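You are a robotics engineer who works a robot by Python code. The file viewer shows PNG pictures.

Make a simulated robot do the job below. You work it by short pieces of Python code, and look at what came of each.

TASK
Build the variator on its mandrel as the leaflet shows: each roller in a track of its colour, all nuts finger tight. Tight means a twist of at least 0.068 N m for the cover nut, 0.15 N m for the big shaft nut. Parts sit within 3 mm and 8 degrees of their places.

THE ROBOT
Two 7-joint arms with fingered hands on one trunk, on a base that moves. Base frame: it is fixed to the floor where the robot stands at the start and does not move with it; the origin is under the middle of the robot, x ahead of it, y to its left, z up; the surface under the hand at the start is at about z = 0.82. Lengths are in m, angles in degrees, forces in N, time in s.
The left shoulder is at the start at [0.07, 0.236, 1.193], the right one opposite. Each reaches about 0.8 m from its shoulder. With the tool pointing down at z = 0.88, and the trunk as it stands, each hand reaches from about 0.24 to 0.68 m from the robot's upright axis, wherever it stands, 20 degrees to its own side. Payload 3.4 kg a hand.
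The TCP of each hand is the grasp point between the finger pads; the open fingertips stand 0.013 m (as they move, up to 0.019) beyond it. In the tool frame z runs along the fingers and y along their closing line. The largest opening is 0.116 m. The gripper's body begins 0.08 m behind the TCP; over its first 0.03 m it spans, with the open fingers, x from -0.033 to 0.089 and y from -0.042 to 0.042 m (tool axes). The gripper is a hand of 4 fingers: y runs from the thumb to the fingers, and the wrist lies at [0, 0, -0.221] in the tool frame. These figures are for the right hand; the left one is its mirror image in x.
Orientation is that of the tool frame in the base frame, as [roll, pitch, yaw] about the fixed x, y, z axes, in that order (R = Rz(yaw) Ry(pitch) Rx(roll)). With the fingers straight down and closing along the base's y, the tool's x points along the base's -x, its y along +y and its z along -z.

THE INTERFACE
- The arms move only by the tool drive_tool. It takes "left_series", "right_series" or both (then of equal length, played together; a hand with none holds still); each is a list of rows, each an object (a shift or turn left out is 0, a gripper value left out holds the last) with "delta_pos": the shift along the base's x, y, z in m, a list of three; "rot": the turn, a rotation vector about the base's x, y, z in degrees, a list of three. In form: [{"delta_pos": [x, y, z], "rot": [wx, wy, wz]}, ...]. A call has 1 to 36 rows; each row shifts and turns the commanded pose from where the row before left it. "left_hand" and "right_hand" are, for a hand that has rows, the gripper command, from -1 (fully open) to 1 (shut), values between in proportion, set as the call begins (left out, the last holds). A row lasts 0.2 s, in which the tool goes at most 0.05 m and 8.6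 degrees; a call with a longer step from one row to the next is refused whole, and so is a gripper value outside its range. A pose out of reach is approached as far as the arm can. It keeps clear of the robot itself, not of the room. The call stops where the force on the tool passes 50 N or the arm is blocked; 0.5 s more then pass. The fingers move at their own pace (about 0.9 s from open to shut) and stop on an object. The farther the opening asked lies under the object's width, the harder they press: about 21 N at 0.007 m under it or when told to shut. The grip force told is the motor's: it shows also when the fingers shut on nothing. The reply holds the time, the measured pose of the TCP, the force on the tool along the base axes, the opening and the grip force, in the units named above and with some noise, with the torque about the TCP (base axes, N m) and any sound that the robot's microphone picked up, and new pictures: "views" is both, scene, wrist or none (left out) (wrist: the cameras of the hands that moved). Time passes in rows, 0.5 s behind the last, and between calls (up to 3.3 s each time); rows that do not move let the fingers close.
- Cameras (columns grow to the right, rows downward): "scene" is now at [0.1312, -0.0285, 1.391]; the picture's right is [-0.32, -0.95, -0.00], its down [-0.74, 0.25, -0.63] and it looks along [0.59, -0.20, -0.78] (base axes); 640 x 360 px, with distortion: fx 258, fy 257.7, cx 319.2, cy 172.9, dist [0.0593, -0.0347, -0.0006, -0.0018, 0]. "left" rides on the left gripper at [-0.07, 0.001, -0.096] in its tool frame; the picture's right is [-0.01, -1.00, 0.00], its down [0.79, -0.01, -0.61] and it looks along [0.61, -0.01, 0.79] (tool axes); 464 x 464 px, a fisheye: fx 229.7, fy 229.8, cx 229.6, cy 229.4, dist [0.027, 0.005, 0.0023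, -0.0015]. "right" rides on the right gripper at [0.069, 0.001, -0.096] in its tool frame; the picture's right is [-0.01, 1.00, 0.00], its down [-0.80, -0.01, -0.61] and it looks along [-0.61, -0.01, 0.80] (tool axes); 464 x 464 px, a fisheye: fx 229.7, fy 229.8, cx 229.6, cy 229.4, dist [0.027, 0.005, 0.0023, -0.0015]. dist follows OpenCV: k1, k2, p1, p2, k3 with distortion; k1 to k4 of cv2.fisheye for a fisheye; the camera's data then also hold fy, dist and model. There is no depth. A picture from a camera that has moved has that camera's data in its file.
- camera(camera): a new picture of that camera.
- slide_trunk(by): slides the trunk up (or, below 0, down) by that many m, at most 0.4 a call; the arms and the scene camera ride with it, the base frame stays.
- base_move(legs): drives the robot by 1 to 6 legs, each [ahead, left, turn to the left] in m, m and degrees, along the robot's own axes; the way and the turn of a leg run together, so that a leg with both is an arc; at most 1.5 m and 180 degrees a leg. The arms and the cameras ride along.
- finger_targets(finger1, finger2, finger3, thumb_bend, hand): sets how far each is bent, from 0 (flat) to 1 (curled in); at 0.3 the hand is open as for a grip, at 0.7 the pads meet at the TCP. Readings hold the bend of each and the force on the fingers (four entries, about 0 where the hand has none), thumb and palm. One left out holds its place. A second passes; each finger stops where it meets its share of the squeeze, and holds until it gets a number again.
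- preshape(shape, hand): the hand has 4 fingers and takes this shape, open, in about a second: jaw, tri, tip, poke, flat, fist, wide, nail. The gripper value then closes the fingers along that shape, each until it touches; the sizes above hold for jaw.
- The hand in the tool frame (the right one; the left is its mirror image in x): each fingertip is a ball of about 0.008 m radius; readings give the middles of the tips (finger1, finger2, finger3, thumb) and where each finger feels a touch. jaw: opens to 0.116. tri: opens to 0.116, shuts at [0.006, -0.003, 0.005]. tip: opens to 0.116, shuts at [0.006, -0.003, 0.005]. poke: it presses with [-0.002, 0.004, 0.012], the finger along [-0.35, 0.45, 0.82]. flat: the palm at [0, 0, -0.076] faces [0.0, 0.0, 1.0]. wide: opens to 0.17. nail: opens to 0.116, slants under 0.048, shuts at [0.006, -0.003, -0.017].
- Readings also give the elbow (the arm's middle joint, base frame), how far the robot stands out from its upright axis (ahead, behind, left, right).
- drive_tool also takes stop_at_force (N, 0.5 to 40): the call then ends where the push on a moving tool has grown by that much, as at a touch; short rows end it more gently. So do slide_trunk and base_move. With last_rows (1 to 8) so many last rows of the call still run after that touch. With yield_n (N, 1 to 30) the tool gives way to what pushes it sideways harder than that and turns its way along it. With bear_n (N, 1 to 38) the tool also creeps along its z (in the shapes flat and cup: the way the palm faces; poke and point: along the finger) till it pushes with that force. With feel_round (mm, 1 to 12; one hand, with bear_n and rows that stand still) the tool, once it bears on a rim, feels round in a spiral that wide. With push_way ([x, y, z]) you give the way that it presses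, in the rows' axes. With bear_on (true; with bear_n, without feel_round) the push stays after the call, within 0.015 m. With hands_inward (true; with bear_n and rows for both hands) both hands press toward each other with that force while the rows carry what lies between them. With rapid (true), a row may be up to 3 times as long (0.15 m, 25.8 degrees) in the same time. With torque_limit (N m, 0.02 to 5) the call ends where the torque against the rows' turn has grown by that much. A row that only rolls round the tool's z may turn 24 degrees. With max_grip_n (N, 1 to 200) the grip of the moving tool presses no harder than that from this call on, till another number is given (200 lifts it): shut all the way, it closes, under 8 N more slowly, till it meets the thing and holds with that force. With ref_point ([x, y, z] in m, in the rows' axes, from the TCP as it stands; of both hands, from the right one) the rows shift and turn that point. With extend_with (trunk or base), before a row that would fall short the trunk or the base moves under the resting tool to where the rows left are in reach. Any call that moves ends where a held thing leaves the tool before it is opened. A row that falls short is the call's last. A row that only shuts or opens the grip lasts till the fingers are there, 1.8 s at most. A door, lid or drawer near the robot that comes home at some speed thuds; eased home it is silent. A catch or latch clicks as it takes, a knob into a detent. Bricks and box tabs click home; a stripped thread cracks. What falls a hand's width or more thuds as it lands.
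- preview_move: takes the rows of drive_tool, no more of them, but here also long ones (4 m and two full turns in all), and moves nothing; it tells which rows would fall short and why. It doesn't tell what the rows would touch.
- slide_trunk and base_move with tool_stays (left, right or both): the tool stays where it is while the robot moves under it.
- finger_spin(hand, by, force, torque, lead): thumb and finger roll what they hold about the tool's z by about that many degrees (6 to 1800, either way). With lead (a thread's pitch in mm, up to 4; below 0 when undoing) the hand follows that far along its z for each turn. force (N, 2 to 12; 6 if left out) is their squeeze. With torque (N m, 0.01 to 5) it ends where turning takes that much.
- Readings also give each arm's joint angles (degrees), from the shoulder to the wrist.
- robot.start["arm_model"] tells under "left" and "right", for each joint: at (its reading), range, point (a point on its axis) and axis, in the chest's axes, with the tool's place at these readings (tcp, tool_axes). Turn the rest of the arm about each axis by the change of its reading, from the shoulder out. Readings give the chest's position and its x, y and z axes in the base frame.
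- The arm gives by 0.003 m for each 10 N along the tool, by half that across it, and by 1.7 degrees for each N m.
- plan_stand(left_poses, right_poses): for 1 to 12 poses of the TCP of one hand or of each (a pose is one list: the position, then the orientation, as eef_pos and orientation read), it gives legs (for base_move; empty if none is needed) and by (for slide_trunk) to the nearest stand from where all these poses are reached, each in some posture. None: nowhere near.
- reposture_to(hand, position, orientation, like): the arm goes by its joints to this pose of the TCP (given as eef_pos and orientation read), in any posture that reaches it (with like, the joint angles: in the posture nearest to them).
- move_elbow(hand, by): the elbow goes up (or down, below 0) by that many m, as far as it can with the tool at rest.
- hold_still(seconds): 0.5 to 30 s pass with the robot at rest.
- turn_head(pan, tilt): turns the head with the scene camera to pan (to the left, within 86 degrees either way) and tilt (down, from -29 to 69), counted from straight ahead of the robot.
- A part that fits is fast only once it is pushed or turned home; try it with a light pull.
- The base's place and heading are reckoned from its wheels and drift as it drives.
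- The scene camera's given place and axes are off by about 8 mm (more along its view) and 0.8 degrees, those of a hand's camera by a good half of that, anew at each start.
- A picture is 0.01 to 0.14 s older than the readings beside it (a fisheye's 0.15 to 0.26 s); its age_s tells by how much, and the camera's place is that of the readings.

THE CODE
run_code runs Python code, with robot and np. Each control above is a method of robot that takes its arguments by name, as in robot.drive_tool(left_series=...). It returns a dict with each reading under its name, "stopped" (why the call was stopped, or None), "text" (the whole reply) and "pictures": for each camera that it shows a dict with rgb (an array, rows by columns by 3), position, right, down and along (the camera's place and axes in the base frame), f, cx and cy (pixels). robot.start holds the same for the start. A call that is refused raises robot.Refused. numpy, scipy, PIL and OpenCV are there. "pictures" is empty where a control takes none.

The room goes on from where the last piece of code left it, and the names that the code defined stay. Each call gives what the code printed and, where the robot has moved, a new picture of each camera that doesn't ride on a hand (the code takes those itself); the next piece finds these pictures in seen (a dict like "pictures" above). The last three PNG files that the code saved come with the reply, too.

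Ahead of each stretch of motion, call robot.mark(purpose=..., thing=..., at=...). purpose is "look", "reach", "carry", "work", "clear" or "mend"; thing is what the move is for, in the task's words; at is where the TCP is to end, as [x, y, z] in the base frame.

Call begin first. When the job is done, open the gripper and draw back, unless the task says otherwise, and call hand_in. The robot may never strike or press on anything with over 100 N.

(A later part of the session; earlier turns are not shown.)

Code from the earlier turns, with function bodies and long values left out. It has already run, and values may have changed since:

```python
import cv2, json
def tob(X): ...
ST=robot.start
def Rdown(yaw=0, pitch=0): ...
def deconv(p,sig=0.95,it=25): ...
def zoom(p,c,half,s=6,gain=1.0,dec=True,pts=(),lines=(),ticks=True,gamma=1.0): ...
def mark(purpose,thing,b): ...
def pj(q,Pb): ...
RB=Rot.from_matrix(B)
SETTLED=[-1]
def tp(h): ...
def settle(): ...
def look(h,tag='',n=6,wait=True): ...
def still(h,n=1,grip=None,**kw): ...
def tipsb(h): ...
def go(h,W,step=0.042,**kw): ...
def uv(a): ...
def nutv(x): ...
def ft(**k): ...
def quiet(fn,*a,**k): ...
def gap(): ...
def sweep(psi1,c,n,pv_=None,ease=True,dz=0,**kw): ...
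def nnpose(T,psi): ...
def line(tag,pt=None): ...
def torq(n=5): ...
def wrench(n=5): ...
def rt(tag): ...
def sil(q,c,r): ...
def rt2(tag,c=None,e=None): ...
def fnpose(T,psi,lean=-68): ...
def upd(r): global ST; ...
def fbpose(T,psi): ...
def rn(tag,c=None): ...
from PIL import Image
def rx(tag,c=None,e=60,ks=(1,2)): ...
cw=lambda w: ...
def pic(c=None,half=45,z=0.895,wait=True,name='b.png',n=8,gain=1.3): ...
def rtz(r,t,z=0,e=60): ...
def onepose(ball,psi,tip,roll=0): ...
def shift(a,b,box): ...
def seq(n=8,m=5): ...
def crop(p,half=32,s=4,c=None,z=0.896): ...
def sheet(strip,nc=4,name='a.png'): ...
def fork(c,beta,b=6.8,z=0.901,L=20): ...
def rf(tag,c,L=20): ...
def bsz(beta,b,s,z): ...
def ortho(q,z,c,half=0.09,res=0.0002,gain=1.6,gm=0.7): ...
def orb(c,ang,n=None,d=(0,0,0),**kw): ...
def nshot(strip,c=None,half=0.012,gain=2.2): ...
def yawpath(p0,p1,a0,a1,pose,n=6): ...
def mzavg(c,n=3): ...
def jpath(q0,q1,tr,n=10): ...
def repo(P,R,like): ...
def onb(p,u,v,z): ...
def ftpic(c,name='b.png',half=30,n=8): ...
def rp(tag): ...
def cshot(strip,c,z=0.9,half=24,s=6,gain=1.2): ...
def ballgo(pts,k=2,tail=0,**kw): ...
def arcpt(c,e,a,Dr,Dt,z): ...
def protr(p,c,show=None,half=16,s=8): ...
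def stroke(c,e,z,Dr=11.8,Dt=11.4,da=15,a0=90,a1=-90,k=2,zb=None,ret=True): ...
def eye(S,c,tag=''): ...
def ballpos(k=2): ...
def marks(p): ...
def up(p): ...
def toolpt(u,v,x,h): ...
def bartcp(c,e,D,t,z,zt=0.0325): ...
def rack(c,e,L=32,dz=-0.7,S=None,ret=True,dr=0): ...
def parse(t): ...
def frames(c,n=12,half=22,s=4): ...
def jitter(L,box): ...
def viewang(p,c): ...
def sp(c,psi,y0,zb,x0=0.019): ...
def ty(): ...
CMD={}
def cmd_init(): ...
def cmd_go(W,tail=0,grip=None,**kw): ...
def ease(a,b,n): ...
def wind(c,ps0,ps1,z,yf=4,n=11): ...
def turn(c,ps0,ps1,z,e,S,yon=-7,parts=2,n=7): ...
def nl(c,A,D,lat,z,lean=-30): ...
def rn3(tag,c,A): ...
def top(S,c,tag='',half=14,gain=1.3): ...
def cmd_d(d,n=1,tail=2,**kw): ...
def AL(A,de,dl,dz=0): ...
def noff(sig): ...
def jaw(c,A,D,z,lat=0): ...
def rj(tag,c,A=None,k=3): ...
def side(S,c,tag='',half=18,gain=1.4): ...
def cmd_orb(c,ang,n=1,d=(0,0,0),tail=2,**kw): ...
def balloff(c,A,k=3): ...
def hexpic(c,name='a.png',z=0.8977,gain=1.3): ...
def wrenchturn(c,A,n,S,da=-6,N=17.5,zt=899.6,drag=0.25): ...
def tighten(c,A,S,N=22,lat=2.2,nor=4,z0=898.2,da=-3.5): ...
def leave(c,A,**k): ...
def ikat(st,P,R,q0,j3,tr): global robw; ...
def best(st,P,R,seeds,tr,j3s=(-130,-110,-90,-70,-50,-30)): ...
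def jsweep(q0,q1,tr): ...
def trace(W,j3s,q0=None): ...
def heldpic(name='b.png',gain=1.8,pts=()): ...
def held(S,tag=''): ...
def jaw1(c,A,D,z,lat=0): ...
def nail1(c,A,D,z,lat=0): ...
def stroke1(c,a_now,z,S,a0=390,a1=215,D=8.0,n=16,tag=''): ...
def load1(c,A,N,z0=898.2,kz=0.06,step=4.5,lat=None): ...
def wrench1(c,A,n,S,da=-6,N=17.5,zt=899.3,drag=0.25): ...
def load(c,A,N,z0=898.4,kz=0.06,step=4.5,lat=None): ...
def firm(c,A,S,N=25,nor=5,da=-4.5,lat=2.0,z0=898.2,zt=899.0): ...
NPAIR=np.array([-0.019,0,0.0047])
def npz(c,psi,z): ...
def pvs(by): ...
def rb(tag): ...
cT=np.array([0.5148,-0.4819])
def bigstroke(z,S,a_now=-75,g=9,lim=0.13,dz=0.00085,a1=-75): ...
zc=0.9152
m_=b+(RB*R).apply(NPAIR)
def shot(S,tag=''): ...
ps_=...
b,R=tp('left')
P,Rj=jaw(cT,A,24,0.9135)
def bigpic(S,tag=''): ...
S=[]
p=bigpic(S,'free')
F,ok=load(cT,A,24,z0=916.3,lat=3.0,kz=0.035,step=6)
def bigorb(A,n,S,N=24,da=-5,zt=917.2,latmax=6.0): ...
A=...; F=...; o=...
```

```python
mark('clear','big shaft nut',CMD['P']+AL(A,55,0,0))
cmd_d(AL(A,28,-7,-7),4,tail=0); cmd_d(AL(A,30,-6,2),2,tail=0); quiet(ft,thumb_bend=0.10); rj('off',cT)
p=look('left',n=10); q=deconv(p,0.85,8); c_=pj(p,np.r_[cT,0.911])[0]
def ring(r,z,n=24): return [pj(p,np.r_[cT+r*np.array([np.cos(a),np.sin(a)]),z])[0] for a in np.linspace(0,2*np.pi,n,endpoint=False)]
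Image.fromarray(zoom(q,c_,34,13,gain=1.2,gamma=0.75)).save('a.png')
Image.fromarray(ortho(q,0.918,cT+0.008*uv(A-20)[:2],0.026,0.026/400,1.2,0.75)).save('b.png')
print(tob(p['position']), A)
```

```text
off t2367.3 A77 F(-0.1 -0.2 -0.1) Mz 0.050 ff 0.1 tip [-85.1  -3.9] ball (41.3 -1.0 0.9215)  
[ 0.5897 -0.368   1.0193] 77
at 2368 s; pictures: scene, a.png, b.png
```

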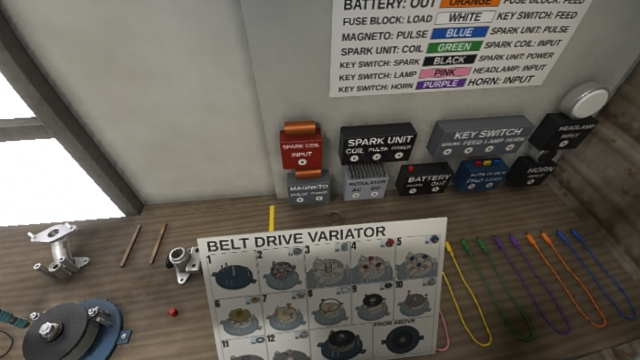

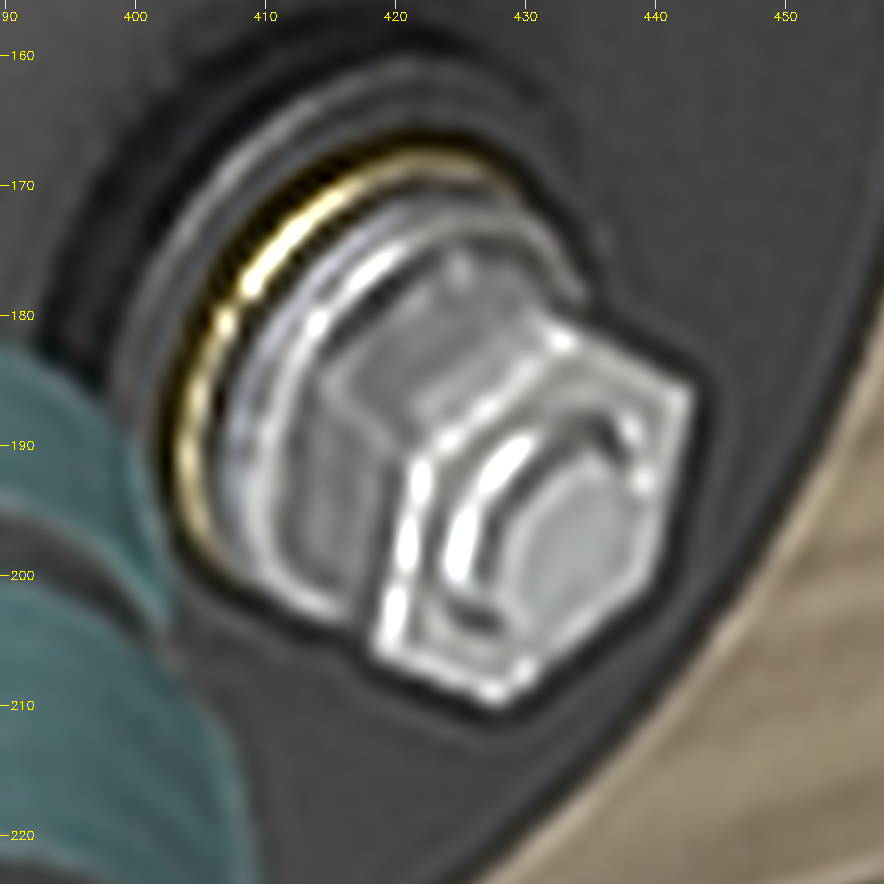

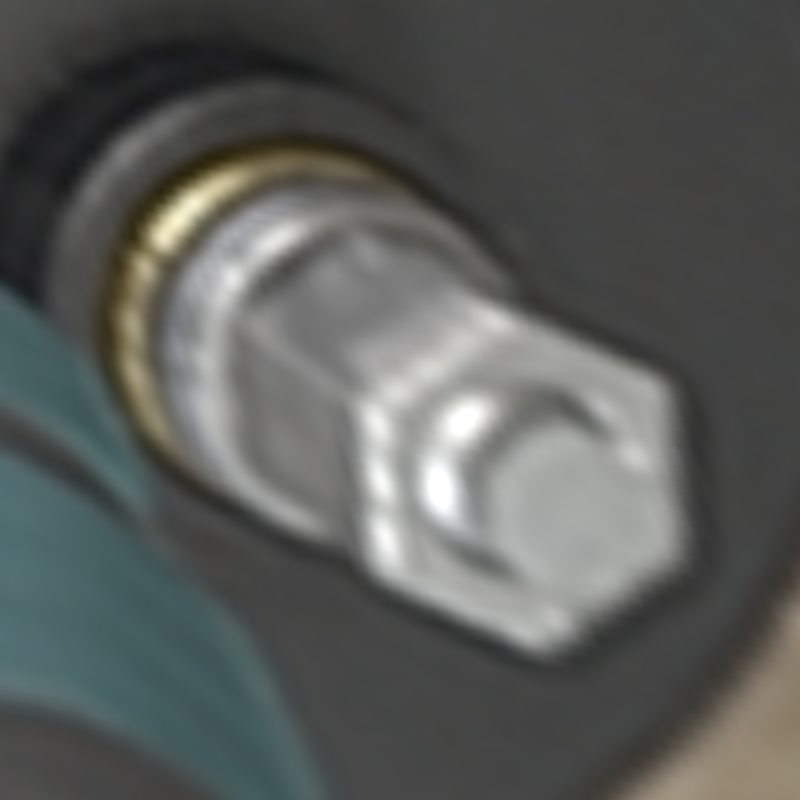

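```python
A=93
mark('work','big shaft nut',jaw(cT,78,-10,0.9135,lat=6)[0])
quiet(ft,thumb_bend=0.06)
r=quiet(go,'left',[jaw(cT,A,18,0.9125,lat=3)],step=0.015)
settle(); cmd_init(); o=balloff(cT,A); print(o,ST['left_fingertips'][3])
cmd_d(AL(A,21-o[0],5.5-o[1],916.6-o[2]),3,tail=1); rj('near',cT)
S=[]; F,ok=load(cT,A,27,z0=916.0,lat=5.5,kz=0.02,step=6); bigpic(S,'%.0fN'%F[0]); print(ok)
if F[0]>20 and abs(ST['left_finger forces'][4]-np.linalg.norm(F[:3]))<6:
    N_=min(27,F[0]+0.5)
    for k in range(4):
        o=balloff(cT,A); cmd_d(AL(A,np.clip(0.7*(F[0]-N_),-1.5,2),2.0,np.clip(0.5*(916.6-o[2]),-0.8,0.8)),1); F=rj('drag',cT)
        if -F[1]>0.33*F[0] or balloff(cT,A)[1]>7.2 or F[0]<18: break
    bigpic(S,'drag')
    if F[0]>18: A=bigorb(A,3,S,N=N_,da=-4,zt=916.6,latmax=7.5)
sheet(S,3,'a.png')
```

```text
[ 22.2119   3.0708 915.7683] [-0.0188, -0.0887, -0.007]
near t2371.8 A93 F(0.5 0.3 0.0) Mz -0.040 ff 0.1 tip [-88.7  -7. ] ball (21.5 7.3 0.9164)  
in t2372.7 A93 F(2.1 -0.0 1.1) Mz 0.029 ff 1.2 tip [-86.3  -6.8] ball (17.5 7.5 0.9176) touch (9.0 5.4 0.9146)[ 2.1 -8.5  3. ] 
in t2373.6 A93 F(6.7 0.2 2.2) Mz 0.087 ff 7.4 tip [-81.5  -4.3] ball (18.6 5.7 0.9163) touch (8.7 3.8 0.9128)[ 1.9 -9.8  3.5] 
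in t2374.5 A94 F(11.6 1.2 3.6) Mz 0.074 ff 11.9 tip [-77.5  -2.4] ball (18.2 4.9 0.9171) touch (8.6 3.0 0.9128)[ 1.9 -9.5  4.4] 
in t2375.4 A94 F(16.0 0.5 5.9) Mz 0.115 ff 16.4 tip [-74.3   0.2] ball (16.5 6.9 0.9162) touch (9.0 4.4 0.9121)[ 2.5 -7.5  4.1] 
in t2376.3 A94 F(19.1 1.6 5.3) Mz 0.109 ff 19.2 tip [-70.5   2.9] ball (16.3 6.1 0.9167) touch (9.5 2.7 0.9127)[ 3.4 -6.8  4. ] 
in t2377.3 A94 F(23.3 0.8 7.8) Mz 0.203 ff 24.3 tip [-66.    3.8] ball (16.6 6.0 0.9177) touch (9.4 4.9 0.9156)[ 1.2 -7.2  2.2] 
in t2378.1 A94 F(26.7 1.3 9.3) Mz 0.137 ff 26.9 tip [-64.2   4.6] ball (16.6 4.8 0.9175) touch (8.7 3.8 0.9170)[ 1.  -7.9  0.6] 
True
drag t2378.8 A94 F(27.0 -0.4 9.6) Mz 0.181 ff 27.1 tip [-64.2   4.6] ball (17.3 5.6 0.9154) touch (10.5 4.8 0.9151)[ 0.8 -6.8  0.4] 
drag t2379.5 A94 F(27.0 -2.7 8.0) Mz 0.232 ff 26.3 tip [-63.9   5.1] ball (16.1 7.1 0.9150) touch (8.6 5.8 0.9147)[ 1.3 -7.5  0.4] 
drag t2380.3 A94 F(25.9 -3.7 5.9) Mz 0.260 ff 25.6 tip [-63.6   5.1] ball (16.2 5.1 0.9157) touch (8.3 4.7 0.9161)[ 0.4 -7.9 -0.3] 
drag t2381.0 A94 F(25.9 -4.7 4.9) Mz 0.255 ff 25.5 tip [-61.8   5.9] ball (17.3 7.2 0.9153) touch (9.8 4.2 0.9164)[ 3.  -7.5 -1.1] 
orb t2381.9 A89 F(25.9 -5.6 4.3) Mz 0.236 ff 25.7 tip [-62.4   5.7] ball (16.3 7.0 0.9147) touch (9.6 4.7 0.9161)[ 2.3 -6.7 -1.4] 
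orb t2382.8 A85 F(25.7 -6.8 2.7) Mz 0.239 ff 25.7 tip [-61.7   5.6] ball (16.6 5.0 0.9152) touch (9.5 4.0 0.9159)[ 0.9 -7.1 -0.7] 
orb t2383.7 A81 F(27.0 -7.2 2.1) Mz 0.197 ff 26.5 tip [-60.3   5.3] ball (17.5 5.8 0.9168) touch (10.8 2.8 0.9177)[ 3.  -6.7 -0.9]
at 2384 s; pictures: scene, a.png
```

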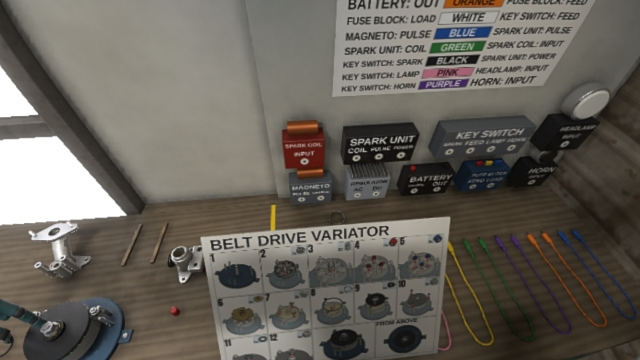

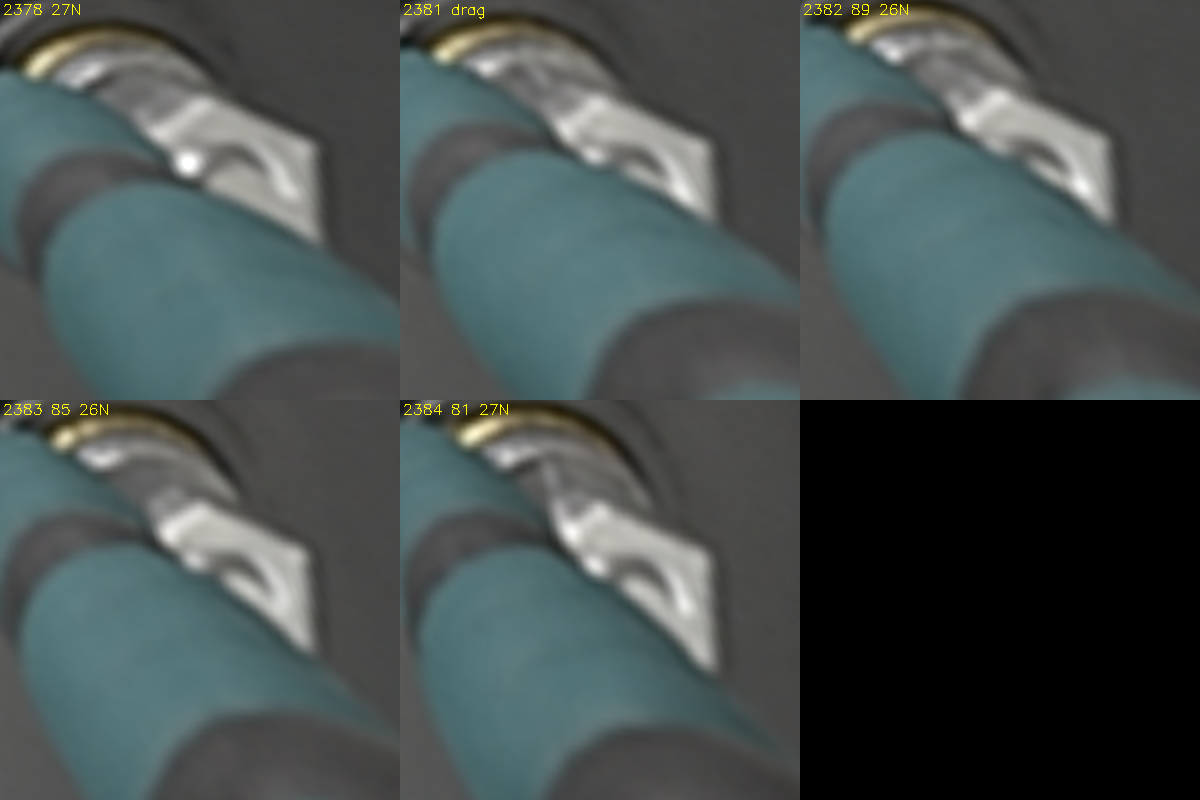

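```python
Pf=np.array([0.47,-0.46,1.0])
mark('clear','big shaft nut',Pf)
cmd_d(AL(A,30,-6,-7),4,tail=0); cmd_d(AL(A,22,-5,22),2,tail=0); rj('off',cT)
b,R=tp('left')
r=go('left',[(b+[0,0,0.035],R),(Pf,Rdown(0))],step=0.03,grip=-1)
p=look('left',n=10); Image.fromarray(p['rgb']).save('c.png')
Image.fromarray(ortho(deconv(p,0.85,5),0.90,cT,0.095,0.095/450,1.3,0.75)).save('a.png')
print(ST['left_shape'], ST['left_width'], ST['left_fingertips'], ST['left_finger forces'])
```

```text
off t2386.1 A81 F(0.0 -0.4 -0.6) Mz 0.043 ff 0.0 tip [-86.7  -7.1] ball (33.4 2.0 0.9439)  
preview left : every row is in reach
left t=2387.9 at [ 0.47 -0.46  1.  ] yaw -0.0 tilt [-0.  0.] F [ 0.7 -0.2  0.4] M [0.03 0.01 0.03] w 0.1147 g 0.0 j [ 73 145 -94 126 -86  71 -94]
  >> stops so far: 2, the hardest at 64 N
tip 0.1147 [[-0.0188, 0.066, 0.0048], [0.0195, 0.0667, 0.0047], [0.0192, -0.0662, 0.004], [-0.0177, -0.066, 0.0042]] [0.1, 0.1, 0.0, 0.1, 0.0, 0.0]
at 2388 s; pictures: scene, c.png, a.png
```

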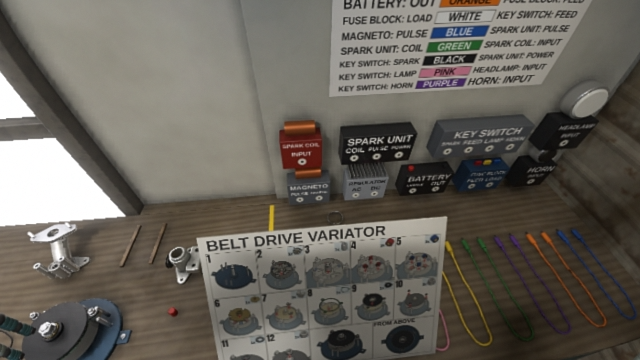

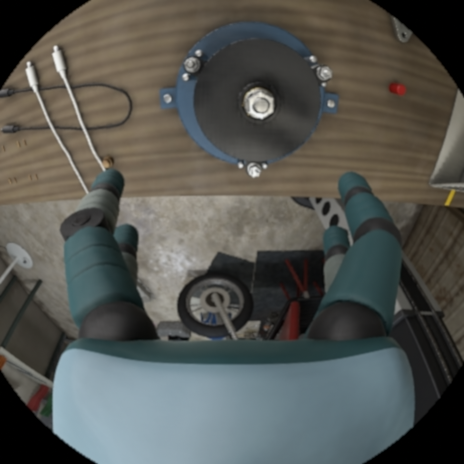

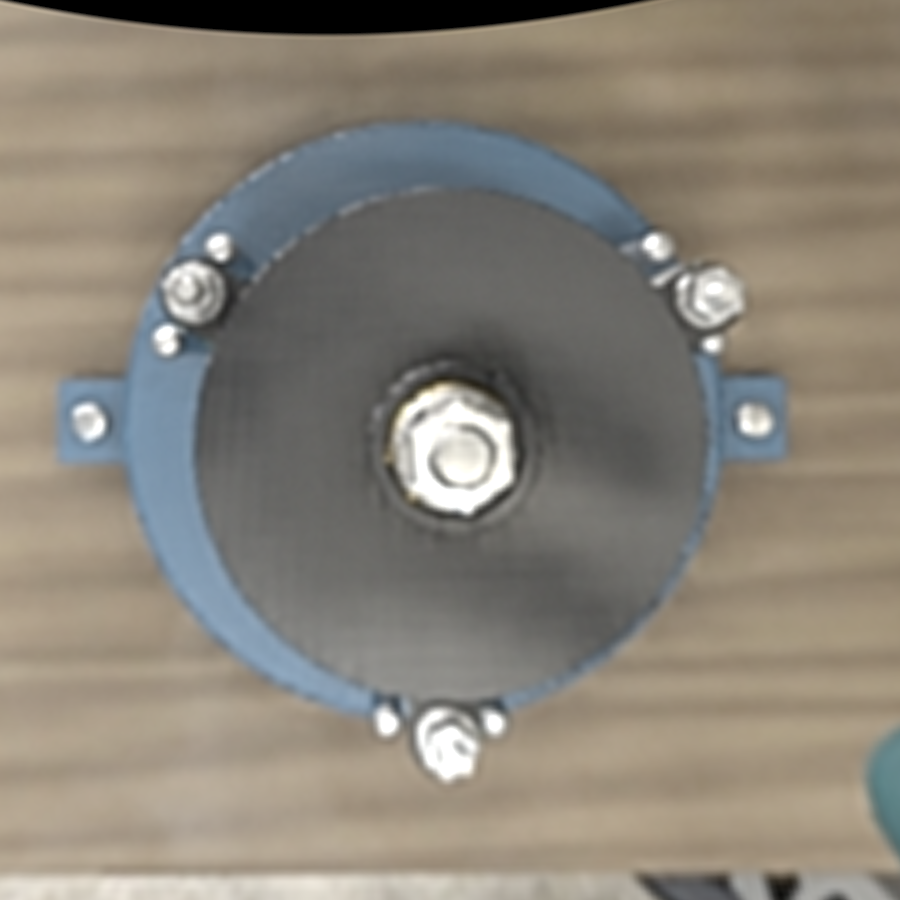

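Request:
hand_in()

```text
Handed in.
```

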